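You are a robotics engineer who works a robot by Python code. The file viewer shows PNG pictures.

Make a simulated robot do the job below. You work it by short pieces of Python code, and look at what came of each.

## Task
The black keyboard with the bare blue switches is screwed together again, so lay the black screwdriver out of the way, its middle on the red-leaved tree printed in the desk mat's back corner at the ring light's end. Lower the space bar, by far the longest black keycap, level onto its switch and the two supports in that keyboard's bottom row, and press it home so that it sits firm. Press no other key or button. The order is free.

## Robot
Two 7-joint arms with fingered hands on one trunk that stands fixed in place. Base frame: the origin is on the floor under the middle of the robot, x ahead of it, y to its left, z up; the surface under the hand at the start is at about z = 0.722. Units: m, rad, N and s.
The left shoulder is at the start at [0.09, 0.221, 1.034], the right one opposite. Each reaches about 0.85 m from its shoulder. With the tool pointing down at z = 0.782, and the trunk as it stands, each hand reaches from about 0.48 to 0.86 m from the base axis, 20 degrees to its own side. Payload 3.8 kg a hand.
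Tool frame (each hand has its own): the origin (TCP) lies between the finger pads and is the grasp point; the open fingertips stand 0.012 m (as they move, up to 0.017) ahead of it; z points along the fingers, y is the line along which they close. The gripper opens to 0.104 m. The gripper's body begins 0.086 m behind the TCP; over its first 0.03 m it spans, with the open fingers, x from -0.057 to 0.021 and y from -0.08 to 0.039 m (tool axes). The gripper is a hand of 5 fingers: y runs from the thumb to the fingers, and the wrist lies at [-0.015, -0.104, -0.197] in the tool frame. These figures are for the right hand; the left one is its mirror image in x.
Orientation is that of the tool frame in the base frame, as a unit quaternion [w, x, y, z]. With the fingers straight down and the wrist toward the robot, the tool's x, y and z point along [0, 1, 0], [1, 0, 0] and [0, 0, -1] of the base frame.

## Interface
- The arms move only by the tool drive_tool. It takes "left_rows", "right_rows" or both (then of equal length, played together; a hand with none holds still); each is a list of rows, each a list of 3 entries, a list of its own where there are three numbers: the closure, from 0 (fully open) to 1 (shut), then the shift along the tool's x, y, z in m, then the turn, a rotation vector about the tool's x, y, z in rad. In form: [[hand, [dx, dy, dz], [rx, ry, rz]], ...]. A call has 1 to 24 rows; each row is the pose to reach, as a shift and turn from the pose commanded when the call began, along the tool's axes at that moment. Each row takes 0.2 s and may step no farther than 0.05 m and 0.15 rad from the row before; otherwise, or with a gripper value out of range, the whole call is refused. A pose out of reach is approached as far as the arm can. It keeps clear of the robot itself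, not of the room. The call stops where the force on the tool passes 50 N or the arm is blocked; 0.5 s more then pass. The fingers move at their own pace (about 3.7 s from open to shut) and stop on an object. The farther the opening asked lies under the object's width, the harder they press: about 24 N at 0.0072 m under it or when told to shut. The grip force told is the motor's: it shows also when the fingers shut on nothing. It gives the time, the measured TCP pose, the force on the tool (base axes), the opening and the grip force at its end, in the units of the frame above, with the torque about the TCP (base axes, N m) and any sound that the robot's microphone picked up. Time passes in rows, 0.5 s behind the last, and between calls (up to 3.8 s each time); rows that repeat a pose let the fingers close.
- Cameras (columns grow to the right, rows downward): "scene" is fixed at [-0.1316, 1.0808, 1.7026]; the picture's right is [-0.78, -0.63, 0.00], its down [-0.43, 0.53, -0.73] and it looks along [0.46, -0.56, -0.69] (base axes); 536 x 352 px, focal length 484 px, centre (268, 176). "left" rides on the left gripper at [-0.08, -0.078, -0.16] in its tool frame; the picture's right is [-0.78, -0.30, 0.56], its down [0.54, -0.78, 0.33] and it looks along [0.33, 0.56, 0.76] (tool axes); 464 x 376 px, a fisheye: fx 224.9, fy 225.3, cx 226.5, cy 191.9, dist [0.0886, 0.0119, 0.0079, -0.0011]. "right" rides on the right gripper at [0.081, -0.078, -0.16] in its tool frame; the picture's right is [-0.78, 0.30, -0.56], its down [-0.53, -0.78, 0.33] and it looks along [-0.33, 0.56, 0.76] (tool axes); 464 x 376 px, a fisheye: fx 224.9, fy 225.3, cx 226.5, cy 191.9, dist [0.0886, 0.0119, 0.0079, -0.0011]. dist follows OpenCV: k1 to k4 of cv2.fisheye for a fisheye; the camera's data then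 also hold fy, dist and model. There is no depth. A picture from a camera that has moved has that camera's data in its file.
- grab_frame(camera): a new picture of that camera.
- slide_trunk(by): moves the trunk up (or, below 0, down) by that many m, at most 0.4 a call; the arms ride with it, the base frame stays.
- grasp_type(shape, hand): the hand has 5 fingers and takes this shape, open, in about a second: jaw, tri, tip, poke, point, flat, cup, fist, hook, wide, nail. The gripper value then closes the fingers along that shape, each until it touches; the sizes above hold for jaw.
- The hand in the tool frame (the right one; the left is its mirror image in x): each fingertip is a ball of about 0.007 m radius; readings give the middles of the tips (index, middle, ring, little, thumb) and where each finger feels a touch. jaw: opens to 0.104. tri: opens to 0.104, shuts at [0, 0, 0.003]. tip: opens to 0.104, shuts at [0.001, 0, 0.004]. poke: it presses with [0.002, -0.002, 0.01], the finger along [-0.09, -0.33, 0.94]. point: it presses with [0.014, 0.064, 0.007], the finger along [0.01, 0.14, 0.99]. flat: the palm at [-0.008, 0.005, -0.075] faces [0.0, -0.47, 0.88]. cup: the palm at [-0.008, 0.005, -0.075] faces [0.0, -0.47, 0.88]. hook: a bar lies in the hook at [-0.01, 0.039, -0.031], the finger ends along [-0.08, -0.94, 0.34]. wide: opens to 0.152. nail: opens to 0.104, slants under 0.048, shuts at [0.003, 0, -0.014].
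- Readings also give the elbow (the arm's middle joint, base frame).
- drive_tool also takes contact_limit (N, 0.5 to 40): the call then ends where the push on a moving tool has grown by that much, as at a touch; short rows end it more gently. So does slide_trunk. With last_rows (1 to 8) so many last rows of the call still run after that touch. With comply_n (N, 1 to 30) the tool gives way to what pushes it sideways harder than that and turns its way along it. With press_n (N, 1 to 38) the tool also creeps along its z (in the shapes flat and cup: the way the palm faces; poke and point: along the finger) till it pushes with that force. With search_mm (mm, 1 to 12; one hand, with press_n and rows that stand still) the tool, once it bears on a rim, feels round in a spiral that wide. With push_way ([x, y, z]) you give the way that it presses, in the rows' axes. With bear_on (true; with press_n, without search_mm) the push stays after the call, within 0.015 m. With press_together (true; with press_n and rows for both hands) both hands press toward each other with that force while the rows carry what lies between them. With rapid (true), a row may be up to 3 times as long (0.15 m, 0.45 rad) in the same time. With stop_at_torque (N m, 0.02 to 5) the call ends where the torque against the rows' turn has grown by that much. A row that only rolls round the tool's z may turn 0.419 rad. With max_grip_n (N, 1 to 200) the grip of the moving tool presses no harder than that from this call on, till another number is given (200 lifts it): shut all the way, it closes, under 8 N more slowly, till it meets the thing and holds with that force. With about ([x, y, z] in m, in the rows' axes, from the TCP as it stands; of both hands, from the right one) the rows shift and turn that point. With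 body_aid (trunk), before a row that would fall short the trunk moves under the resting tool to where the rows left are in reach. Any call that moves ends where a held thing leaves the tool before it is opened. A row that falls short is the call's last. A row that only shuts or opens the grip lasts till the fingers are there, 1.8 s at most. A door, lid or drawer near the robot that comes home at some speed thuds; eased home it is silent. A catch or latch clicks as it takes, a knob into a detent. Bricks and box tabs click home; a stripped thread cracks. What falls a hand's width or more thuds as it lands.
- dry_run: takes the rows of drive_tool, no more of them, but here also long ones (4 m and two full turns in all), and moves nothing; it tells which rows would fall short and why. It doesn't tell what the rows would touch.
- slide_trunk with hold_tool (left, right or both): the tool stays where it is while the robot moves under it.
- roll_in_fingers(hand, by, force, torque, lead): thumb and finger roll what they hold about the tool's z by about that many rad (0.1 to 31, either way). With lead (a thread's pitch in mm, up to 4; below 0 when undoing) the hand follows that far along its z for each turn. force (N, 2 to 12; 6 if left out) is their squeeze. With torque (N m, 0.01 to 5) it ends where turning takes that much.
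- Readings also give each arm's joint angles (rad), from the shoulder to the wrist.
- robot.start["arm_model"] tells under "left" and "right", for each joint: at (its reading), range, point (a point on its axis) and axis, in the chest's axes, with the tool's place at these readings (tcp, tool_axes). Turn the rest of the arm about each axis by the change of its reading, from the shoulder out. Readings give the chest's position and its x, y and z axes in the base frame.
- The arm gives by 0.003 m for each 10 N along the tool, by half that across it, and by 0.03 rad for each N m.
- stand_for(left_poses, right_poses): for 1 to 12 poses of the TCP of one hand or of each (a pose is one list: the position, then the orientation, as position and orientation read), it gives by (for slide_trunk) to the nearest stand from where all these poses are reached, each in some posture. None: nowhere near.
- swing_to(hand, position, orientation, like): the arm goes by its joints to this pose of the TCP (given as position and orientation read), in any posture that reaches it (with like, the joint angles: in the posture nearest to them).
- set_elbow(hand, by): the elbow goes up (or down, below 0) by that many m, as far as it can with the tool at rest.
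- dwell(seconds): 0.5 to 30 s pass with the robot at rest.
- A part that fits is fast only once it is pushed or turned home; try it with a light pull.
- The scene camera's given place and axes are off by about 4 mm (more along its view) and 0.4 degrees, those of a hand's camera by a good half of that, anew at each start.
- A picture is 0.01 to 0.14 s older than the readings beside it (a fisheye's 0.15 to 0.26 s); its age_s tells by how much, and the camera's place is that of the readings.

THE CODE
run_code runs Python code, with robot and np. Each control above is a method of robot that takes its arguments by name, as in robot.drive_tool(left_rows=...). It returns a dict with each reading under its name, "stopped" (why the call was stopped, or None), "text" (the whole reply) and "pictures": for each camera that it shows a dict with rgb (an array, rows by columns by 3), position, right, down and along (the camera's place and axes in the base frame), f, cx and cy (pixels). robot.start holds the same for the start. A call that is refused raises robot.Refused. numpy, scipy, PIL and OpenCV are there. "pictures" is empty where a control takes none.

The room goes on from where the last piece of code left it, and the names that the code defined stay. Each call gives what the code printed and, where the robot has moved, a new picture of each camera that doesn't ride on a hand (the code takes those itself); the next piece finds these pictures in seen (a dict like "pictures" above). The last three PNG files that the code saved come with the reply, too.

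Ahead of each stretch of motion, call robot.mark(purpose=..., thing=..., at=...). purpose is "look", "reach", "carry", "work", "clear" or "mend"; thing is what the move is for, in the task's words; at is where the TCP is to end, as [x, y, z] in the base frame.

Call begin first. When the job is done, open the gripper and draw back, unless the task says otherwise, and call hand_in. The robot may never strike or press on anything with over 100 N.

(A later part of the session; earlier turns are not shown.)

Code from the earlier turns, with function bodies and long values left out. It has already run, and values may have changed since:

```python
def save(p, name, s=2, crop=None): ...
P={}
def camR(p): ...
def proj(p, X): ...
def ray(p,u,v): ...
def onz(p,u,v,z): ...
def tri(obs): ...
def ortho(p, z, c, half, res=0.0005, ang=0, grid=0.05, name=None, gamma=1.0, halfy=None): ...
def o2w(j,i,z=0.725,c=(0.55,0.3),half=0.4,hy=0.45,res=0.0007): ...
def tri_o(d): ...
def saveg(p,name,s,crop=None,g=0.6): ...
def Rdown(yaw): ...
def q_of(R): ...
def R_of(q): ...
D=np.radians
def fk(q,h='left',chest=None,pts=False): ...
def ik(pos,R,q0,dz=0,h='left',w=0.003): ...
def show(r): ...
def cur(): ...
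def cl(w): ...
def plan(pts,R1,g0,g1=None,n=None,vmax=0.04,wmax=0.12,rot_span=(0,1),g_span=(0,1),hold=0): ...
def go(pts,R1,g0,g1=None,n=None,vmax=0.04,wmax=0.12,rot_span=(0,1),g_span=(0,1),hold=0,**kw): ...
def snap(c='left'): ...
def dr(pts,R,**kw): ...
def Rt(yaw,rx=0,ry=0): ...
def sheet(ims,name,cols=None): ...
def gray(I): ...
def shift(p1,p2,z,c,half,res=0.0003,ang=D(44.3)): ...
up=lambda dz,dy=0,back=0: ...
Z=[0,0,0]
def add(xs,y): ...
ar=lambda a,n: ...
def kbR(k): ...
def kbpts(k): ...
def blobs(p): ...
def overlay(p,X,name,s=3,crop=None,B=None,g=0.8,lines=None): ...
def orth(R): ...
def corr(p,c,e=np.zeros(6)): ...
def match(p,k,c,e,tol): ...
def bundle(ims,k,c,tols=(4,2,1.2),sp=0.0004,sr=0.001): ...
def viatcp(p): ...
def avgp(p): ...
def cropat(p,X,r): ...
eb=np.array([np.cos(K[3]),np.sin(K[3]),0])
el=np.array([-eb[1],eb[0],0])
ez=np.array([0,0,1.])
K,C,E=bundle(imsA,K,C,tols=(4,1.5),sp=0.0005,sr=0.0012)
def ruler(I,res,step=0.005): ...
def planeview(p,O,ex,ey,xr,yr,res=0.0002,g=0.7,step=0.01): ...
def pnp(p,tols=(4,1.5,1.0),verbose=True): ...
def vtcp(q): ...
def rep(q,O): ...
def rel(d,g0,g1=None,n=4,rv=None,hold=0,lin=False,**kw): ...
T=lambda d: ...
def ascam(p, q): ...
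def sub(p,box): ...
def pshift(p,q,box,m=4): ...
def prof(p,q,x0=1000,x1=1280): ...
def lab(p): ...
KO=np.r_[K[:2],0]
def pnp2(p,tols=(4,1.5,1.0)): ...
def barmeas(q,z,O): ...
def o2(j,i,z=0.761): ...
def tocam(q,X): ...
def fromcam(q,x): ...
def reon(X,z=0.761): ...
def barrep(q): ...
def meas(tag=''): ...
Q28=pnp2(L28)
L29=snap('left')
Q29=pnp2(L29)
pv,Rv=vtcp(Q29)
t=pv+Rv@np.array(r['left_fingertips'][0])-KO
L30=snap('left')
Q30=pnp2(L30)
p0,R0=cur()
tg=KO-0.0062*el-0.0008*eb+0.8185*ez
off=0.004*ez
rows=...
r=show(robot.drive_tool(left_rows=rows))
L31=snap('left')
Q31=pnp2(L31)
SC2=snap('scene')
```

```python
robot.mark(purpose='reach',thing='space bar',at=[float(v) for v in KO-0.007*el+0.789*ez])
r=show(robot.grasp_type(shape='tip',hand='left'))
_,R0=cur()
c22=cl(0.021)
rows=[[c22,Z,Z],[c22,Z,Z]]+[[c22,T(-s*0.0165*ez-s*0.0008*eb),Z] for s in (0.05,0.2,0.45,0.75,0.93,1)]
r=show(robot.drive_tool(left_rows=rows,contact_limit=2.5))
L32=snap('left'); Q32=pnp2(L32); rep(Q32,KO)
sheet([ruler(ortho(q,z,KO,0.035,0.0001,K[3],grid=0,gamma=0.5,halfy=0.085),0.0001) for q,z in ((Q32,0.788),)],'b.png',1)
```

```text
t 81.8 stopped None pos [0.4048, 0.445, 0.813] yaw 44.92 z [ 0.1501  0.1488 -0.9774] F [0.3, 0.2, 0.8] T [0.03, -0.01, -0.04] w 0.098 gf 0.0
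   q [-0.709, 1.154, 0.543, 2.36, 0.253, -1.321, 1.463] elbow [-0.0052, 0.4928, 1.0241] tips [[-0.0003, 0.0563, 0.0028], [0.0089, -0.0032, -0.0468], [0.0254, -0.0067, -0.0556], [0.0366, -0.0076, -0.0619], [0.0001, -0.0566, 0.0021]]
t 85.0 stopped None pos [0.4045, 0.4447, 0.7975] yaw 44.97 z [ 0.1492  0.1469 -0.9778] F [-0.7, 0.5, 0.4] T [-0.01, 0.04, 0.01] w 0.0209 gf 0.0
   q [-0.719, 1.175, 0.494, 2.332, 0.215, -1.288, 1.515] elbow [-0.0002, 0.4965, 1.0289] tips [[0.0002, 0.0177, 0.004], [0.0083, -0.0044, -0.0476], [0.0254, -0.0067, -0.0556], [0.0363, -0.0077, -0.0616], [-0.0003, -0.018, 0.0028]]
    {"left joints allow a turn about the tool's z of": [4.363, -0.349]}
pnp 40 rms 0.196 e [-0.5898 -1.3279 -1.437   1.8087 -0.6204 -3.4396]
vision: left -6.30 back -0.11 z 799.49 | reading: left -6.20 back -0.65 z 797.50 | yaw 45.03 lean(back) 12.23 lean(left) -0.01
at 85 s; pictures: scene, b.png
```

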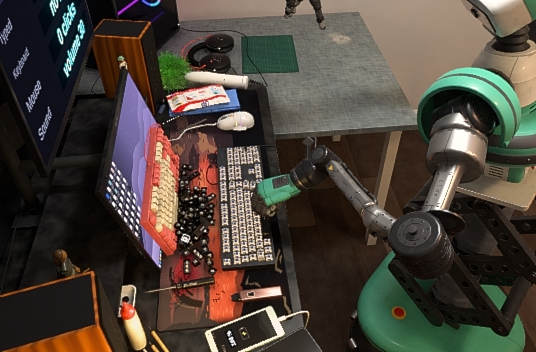

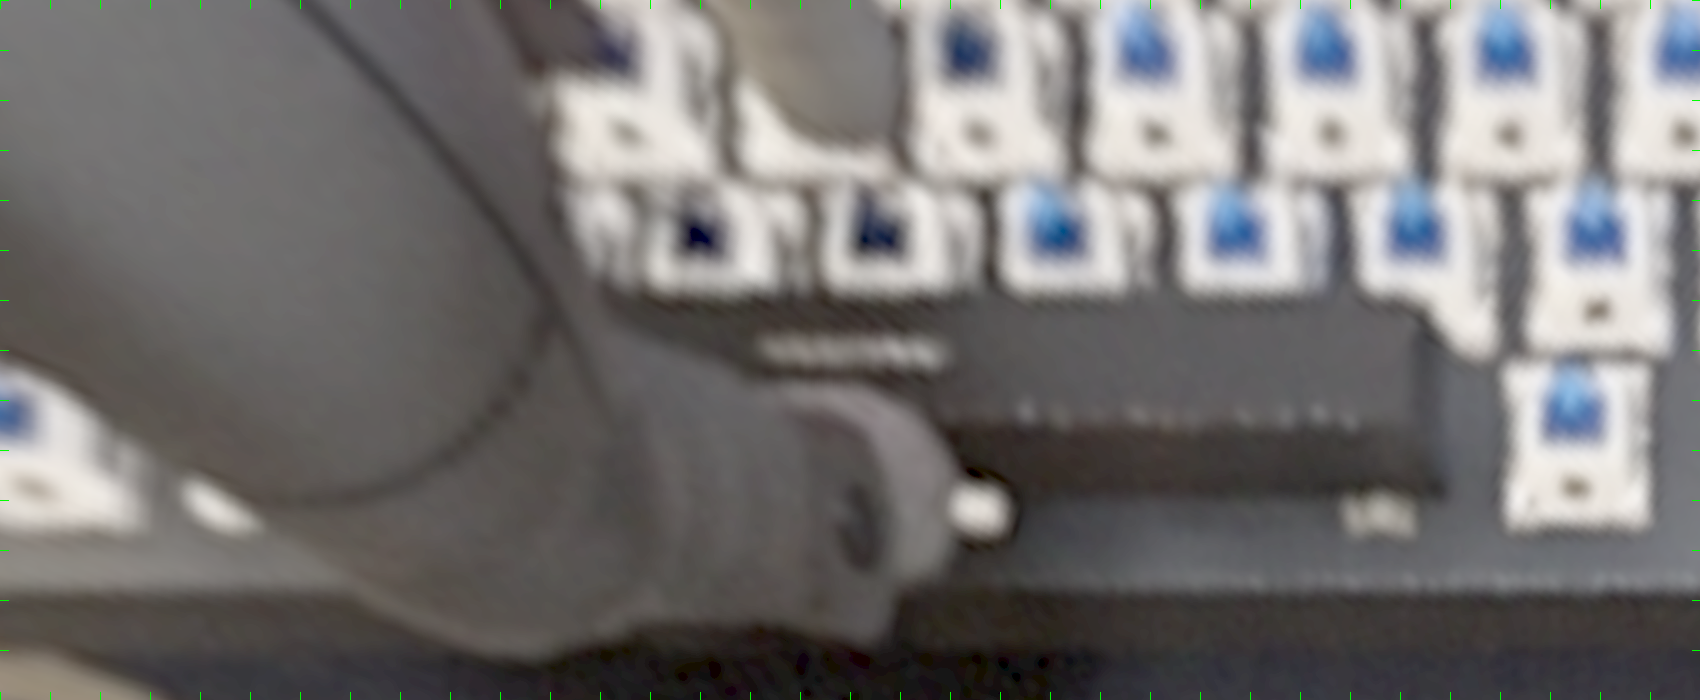

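```python
r=rel(-0.001*el-0.0005*eb-0.009*ez,c22,n=5,contact_limit=2)
L33=snap('left'); Q33=pnp2(L33); rep(Q33,KO)
robot.mark(purpose='work',thing='space bar',at=[float(v) for v in KO-0.007*el+0.792*ez])
r=show(robot.drive_tool(left_rows=[[1,Z,Z]]*4,max_grip_n=2.5))
L34=snap('left'); Q34=pnp2(L34); rep(Q34,KO)
r=rel(0.0022*ez,1,n=3,hold=3)
L35=snap('left'); Q35=pnp2(L35); rep(Q35,KO)
sheet([ruler(ortho(q,0.788,KO,0.03,0.0001,K[3],grid=0,gamma=0.5,halfy=0.085),0.0001) for q in (Q34,Q35)],'b.png',1)
```

```text
t 86.3 stopped None pos [0.4049, 0.443, 0.7886] yaw 44.94 z [ 0.1519  0.148  -0.9772] F [-0.9, -0.1, -0.7] T [-0.01, 0.0, -0.01] w 0.0209 gf 0.1
   q [-0.707, 1.192, 0.45, 2.318, 0.194, -1.279, 1.546] elbow [0.0044, 0.4974, 1.0303] tips [[0.0002, 0.0177, 0.004], [0.0083, -0.0044, -0.0476], [0.0254, -0.0067, -0.0556], [0.0363, -0.0077, -0.0616], [-0.0003, -0.018, 0.0028]]
    {"left joints allow a turn about the tool's z of": [4.363, -1.571]}
pnp 40 rms 0.218 e [-0.8829 -0.5681 -0.0154  0.9111 -1.5577 -0.9864]
vision: left -7.44 back -0.47 z 789.92 | reading: left -7.69 back -1.56 z 788.60 | yaw 44.92 lean(back) 12.19 lean(left) -0.02
t 87.7 stopped None pos [0.4028, 0.4424, 0.7887] yaw 44.83 z [ 0.152   0.1478 -0.9773] F [-0.1, -0.7, 0.8] T [0.01, -0.01, -0.02] w 0.0091 gf 2.5
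   q [-0.707, 1.19, 0.449, 2.32, 0.192, -1.279, 1.546] elbow [0.0044, 0.4974, 1.0303] tips [[0.0006, 0.0128, 0.004], [0.0087, -0.0044, -0.0522], [0.0251, -0.0067, -0.0606], [0.0374, -0.0066, -0.0659], [-0.0001, -0.0134, 0.0034]]
    {'left_mean force': [-0.2, -0.14, 0.45], 'left_touch': [[0.0006, 0.0068, 0.0054], None, None, None, [-0.0001, -0.0079, 0.006]], 'right_mean force': [0.28, -0.03, 0.19], "left joints allow a turn about the tool's z of": [4.363, -1.571]}
pnp 40 rms 0.214 e [ 0.6792 -1.2287  0.7451  2.1151 -0.2907 -0.9836]
vision: left -7.96 back -1.33 z 789.14 | reading: left -6.63 back -3.48 z 788.70 | yaw 44.98 lean(back) 12.17 lean(left) 0.04
t 89.0 stopped None pos [0.4049, 0.4416, 0.7909] yaw 44.82 z [ 0.1502  0.1486 -0.9774] F [-0.3, 0.3, 0.0] T [0.01, 0.0, -0.02] w 0.0091 gf 2.1
   q [-0.707, 1.187, 0.456, 2.321, 0.195, -1.283, 1.541] elbow [0.0053, 0.4973, 1.0298] tips [[-0.002, 0.0129, 0.0039], [0.0087, -0.0044, -0.0522], [0.0251, -0.0067, -0.0606], [0.0374, -0.0066, -0.0659], [-0.0003, -0.0142, 0.0034]]
    {'left_mean force': [0.05, -0.77, -0.21], 'left_touch': [[0.0004, 0.007, 0.0045], None, None, None, [-0.0008, -0.0077, 0.0066]], 'right_mean force': [0.32, -0.27, -0.08], "left joints allow a turn about the tool's z of": [4.363, -1.571]}
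pnp 40 rms 0.21 e [ 0.7221 -0.6278  0.5836  1.7273 -0.631   0.0205]
vision: left -7.69 back -1.10 z 790.44 | reading: left -8.68 back -2.55 z 790.90 | yaw 44.99 lean(back) 12.20 lean(left) -0.01
at 89 s; pictures: scene, b.png
```

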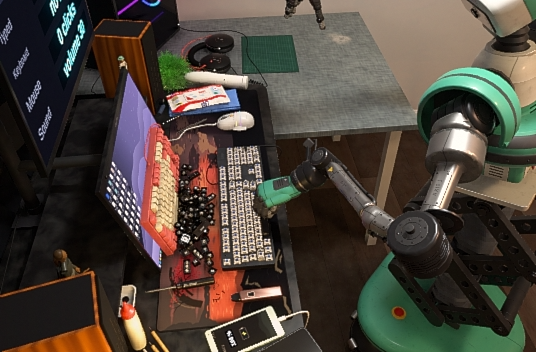

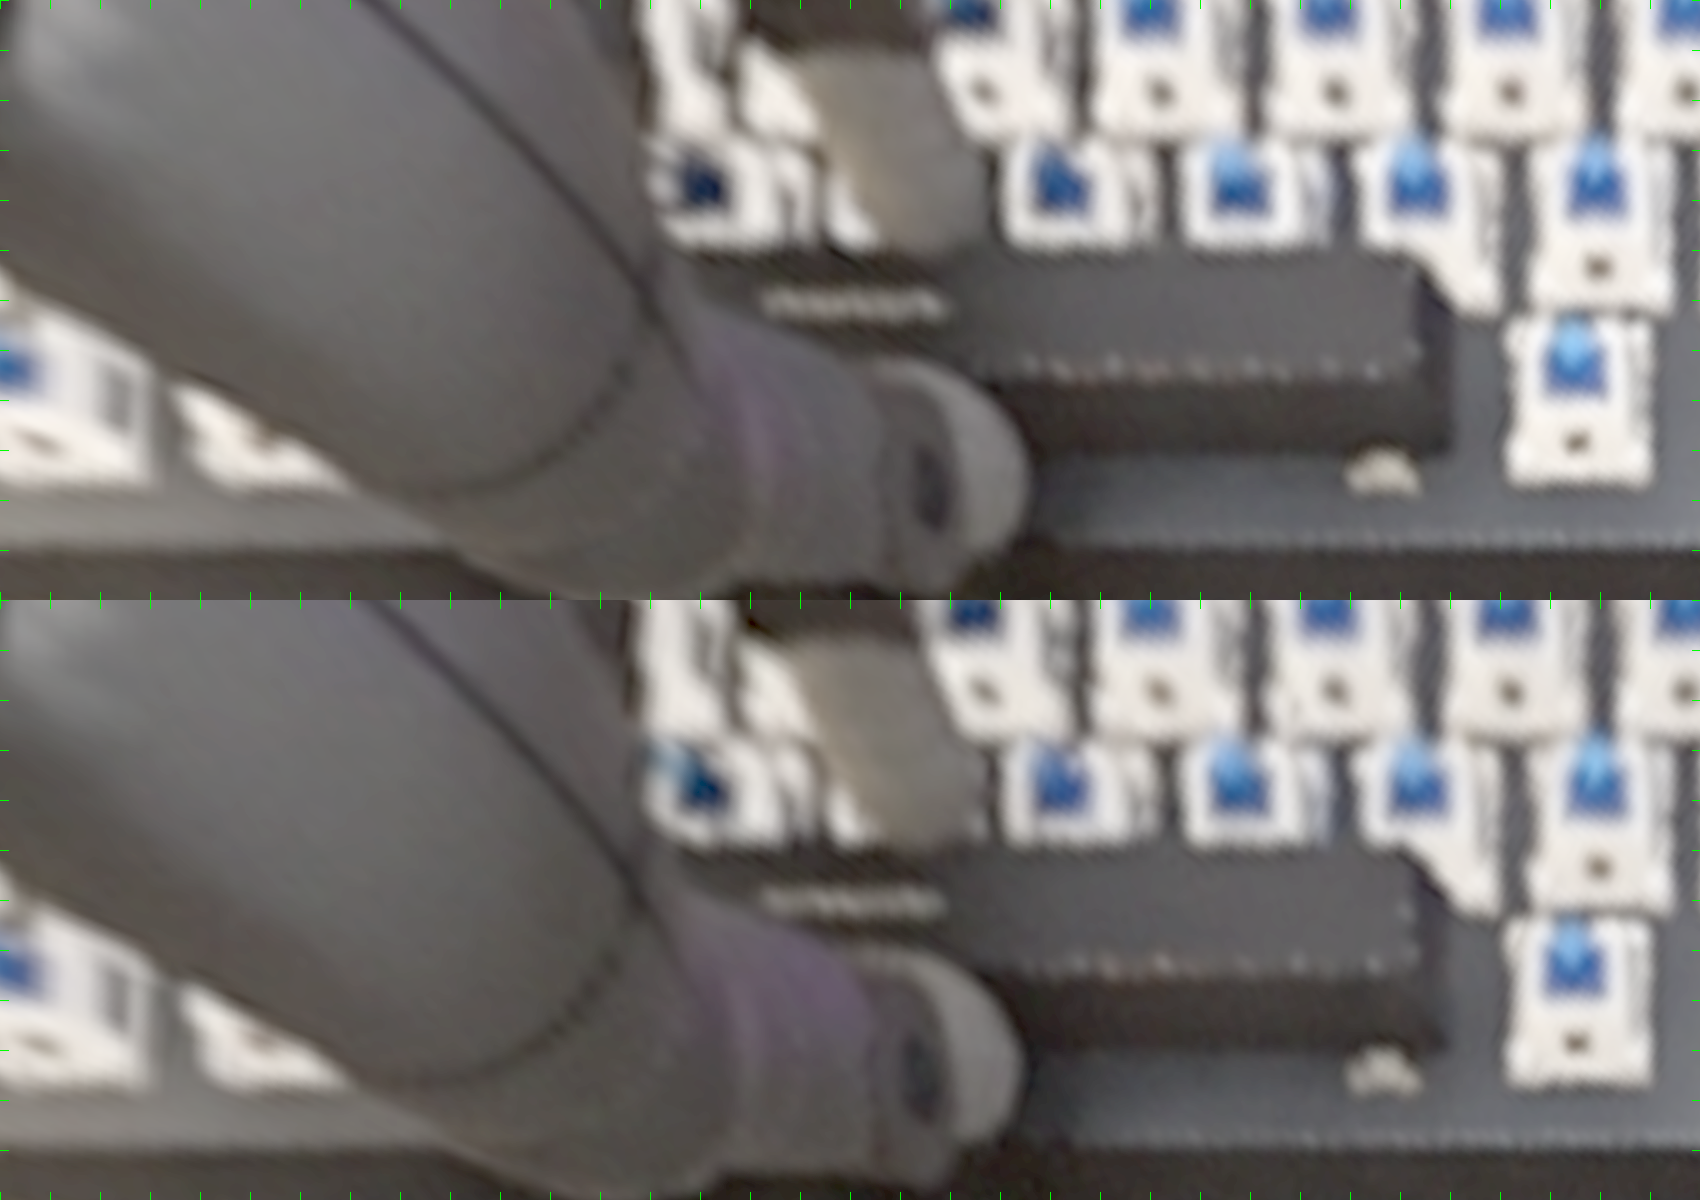

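```python
r=rel(0.0028*ez,1,n=3,hold=3)
print([l for l in r['text'].split('\n') if 'heard' in l])
L36=snap('left'); Q36=pnp2(L36); rep(Q36,KO)
sheet([ruler(ortho(q,0.788,KO,0.03,0.0001,K[3],grid=0,gamma=0.5,halfy=0.085),0.0001) for q in (Q35,Q36)],'b.png',1)
```

```text
t 90.5 stopped None pos [0.4035, 0.4418, 0.7932] yaw 44.82 z [ 0.1502  0.1486 -0.9774] F [-1.8, -1.8, 0.3] T [0.0, 0.02, -0.02] w 0.0075 gf 2.7
   q [-0.707, 1.183, 0.464, 2.327, 0.202, -1.286, 1.532] elbow [0.0041, 0.4949, 1.0269] tips [[-0.0013, 0.0097, 0.0028], [0.0087, -0.0044, -0.0522], [0.0251, -0.0067, -0.0606], [0.0374, -0.0066, -0.0659], [0.0001, -0.0123, 0.0034]]
    {'left_mean force': [-0.76, -1.18, 0.32], 'left_touch': [[-0.0013, 0.0061, 0.0088], None, None, None, [-0.0001, -0.0061, 0.0059]], 'right_mean force': [0.22, -0.18, 0.12], "left joints allow a turn about the tool's z of": [4.363, -1.571]}
[]
pnp 40 rms 0.225 e [ 0.1456 -0.6131  0.3544  0.3618 -0.8046 -2.8611]
vision: left -7.76 back -1.63 z 793.19 | reading: left -7.55 back -3.40 z 793.20 | yaw 44.96 lean(back) 12.21 lean(left) -0.10
at 91 s; pictures: scene, b.png
```

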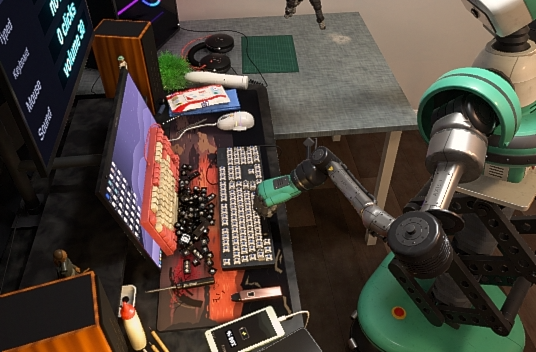

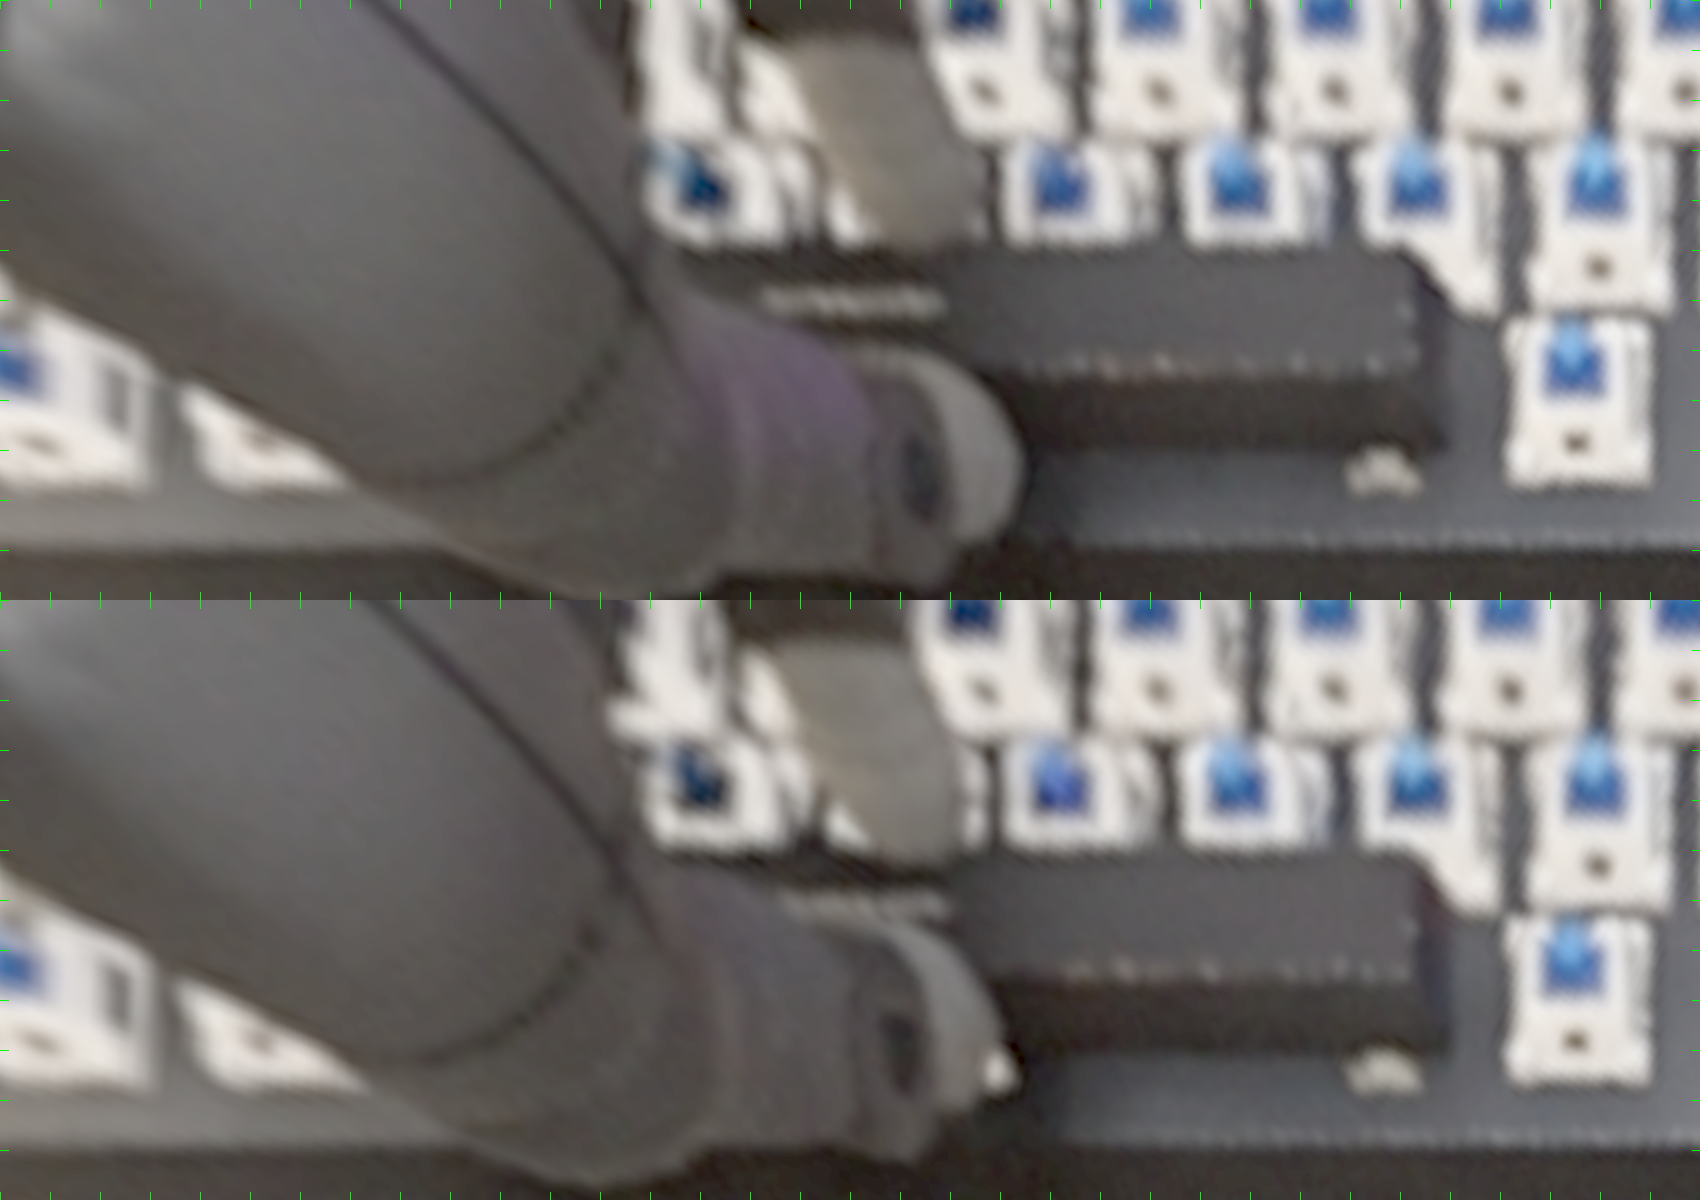

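```python
p0,R0=cur()
end=p0+0.16*ez+0.012*eb+0.03*el
robot.mark(purpose='clear',thing='space bar',at=[float(v) for v in end])
rows=[[c22,T(0.0005*ez),Z]]+plan([p0+0.04*ez,end],R0,c22,0,n=12,g_span=(0.2,1))
print(robot.dry_run(left_rows=rows)['text'][:200])
r=show(robot.drive_tool(left_rows=rows,max_grip_n=200))
print([l for l in r['text'].split('\n') if 'heard' in l])
L37=snap('left'); Q37=pnp2(L37); SC3=snap('scene')
saveg(L37,'a.png',3,g=0.75)
sheet([ruler(ortho(Q37,0.788,KO,0.03,0.0001,K[3],grid=0,gamma=0.5,halfy=0.085),0.0001)],'b.png',1)
sheet([ortho(p,z,(0.41,0.70),0.16,0.0004,D(44.3),grid=0,gamma=0.6) for p,z in ((P['scene'],0.7545),(SC3,0.7545))],'c.png')
```

```text
every row is in reach
left fingertips at the last pose, as now bent (base frame): [[0.4, 0.48, 0.952], [0.375, 0.469, 1.004], [0.361, 0.477, 1.011], [0.351, 0.485, 1.016], [0.384, 0.465, 0.948]]
t 94.2 stopped None pos [0.3907, 0.4727, 0.9536] yaw 44.93 z [ 0.1526  0.1498 -0.9769] F [-0.4, -0.6, 0.2] T [-0.02, 0.0, -0.04] w 0.0922 gf 0.0
   q [-0.616, 1.063, 1.007, 2.442, 0.651, -1.555, 1.086] elbow [-0.0138, 0.4886, 1.017] tips [[0.0007, 0.058, 0.0022], [0.008, -0.0042, -0.0481], [0.0247, -0.0071, -0.0553], [0.0363, -0.0081, -0.0625], [0.0005, -0.0583, 0.0003]]
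    {"left joints allow a turn about the tool's z of": [4.189, -0.698]}
[]
pnp 40 rms 0.072 e [ 0.175  -2.0669  0.4886  0.3974  0.5242 -1.1515]
at 96 s; pictures: scene, a.png, b.png, c.png
```

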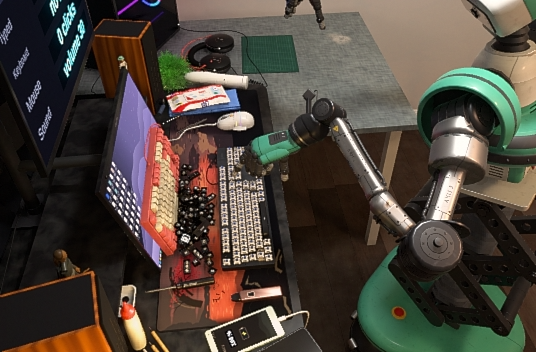

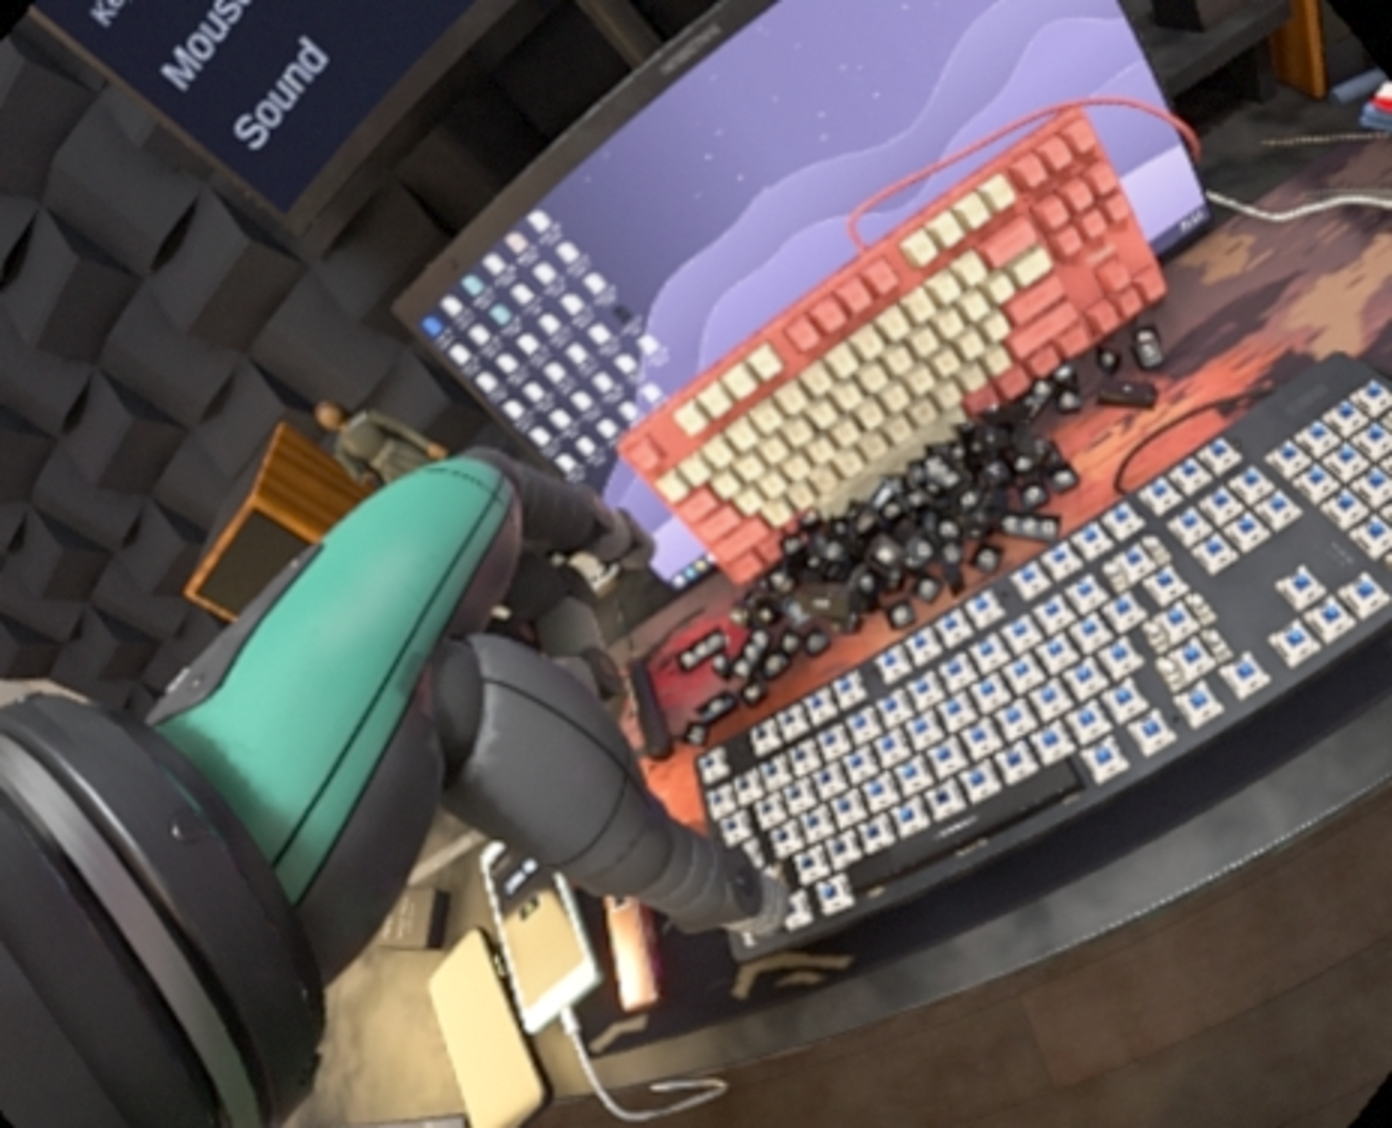

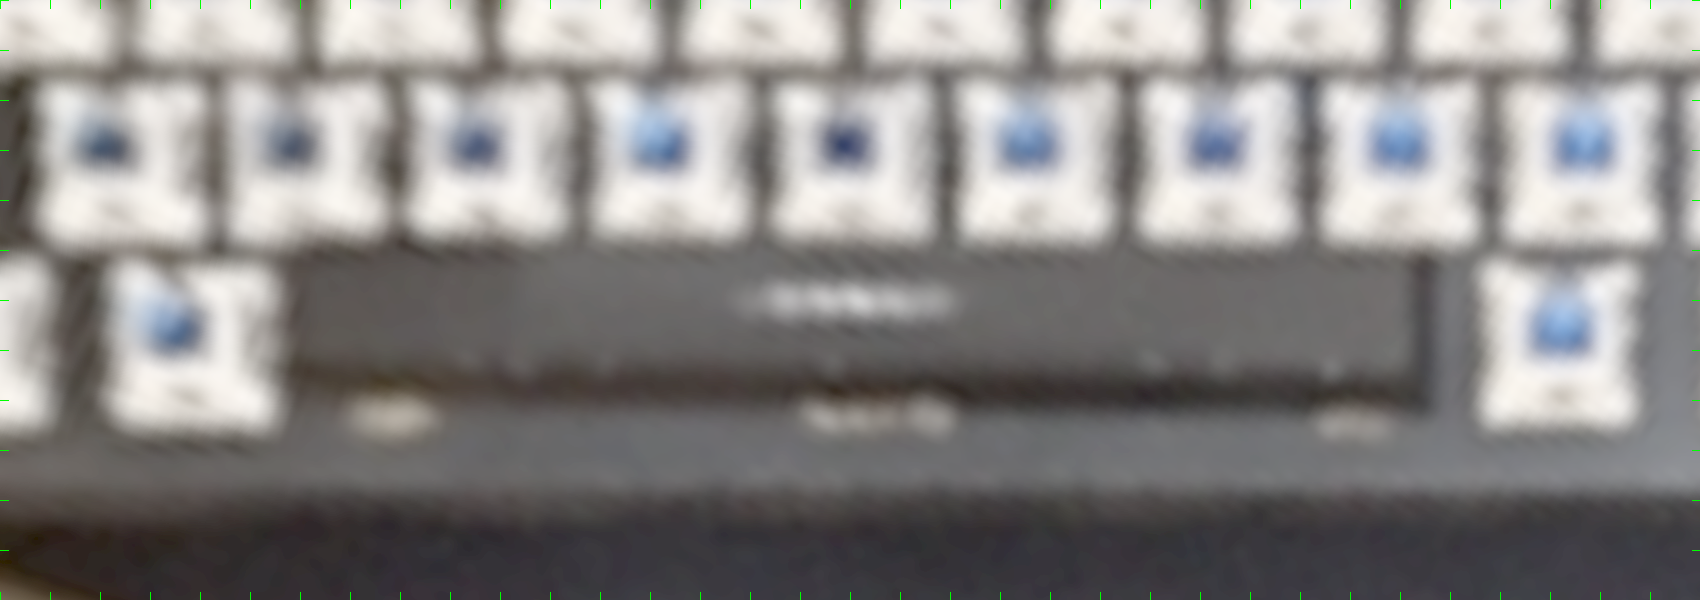

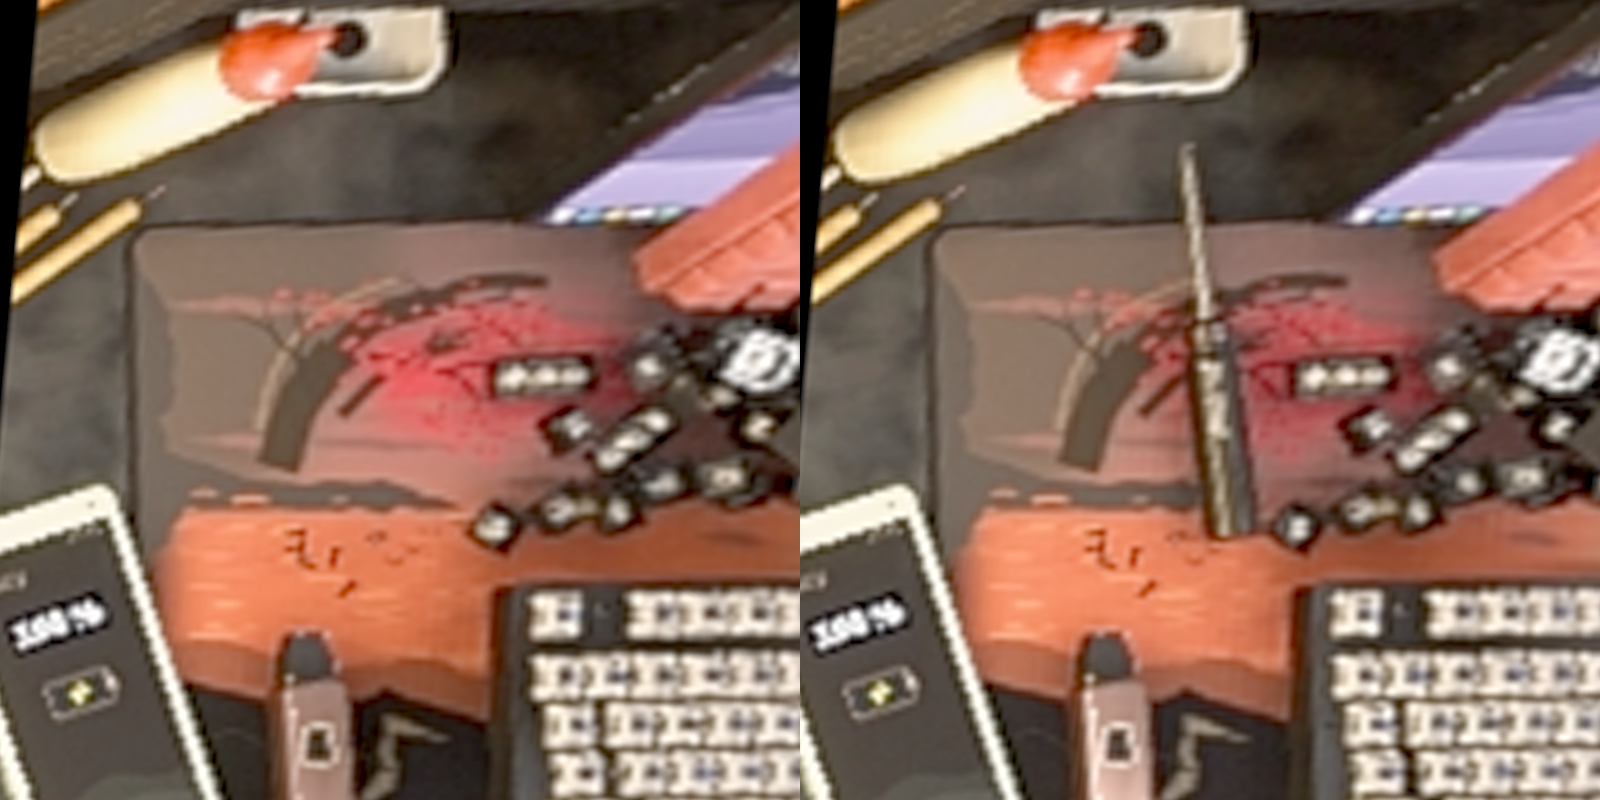

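Request:
hand_in()

```text
Handed in.
```

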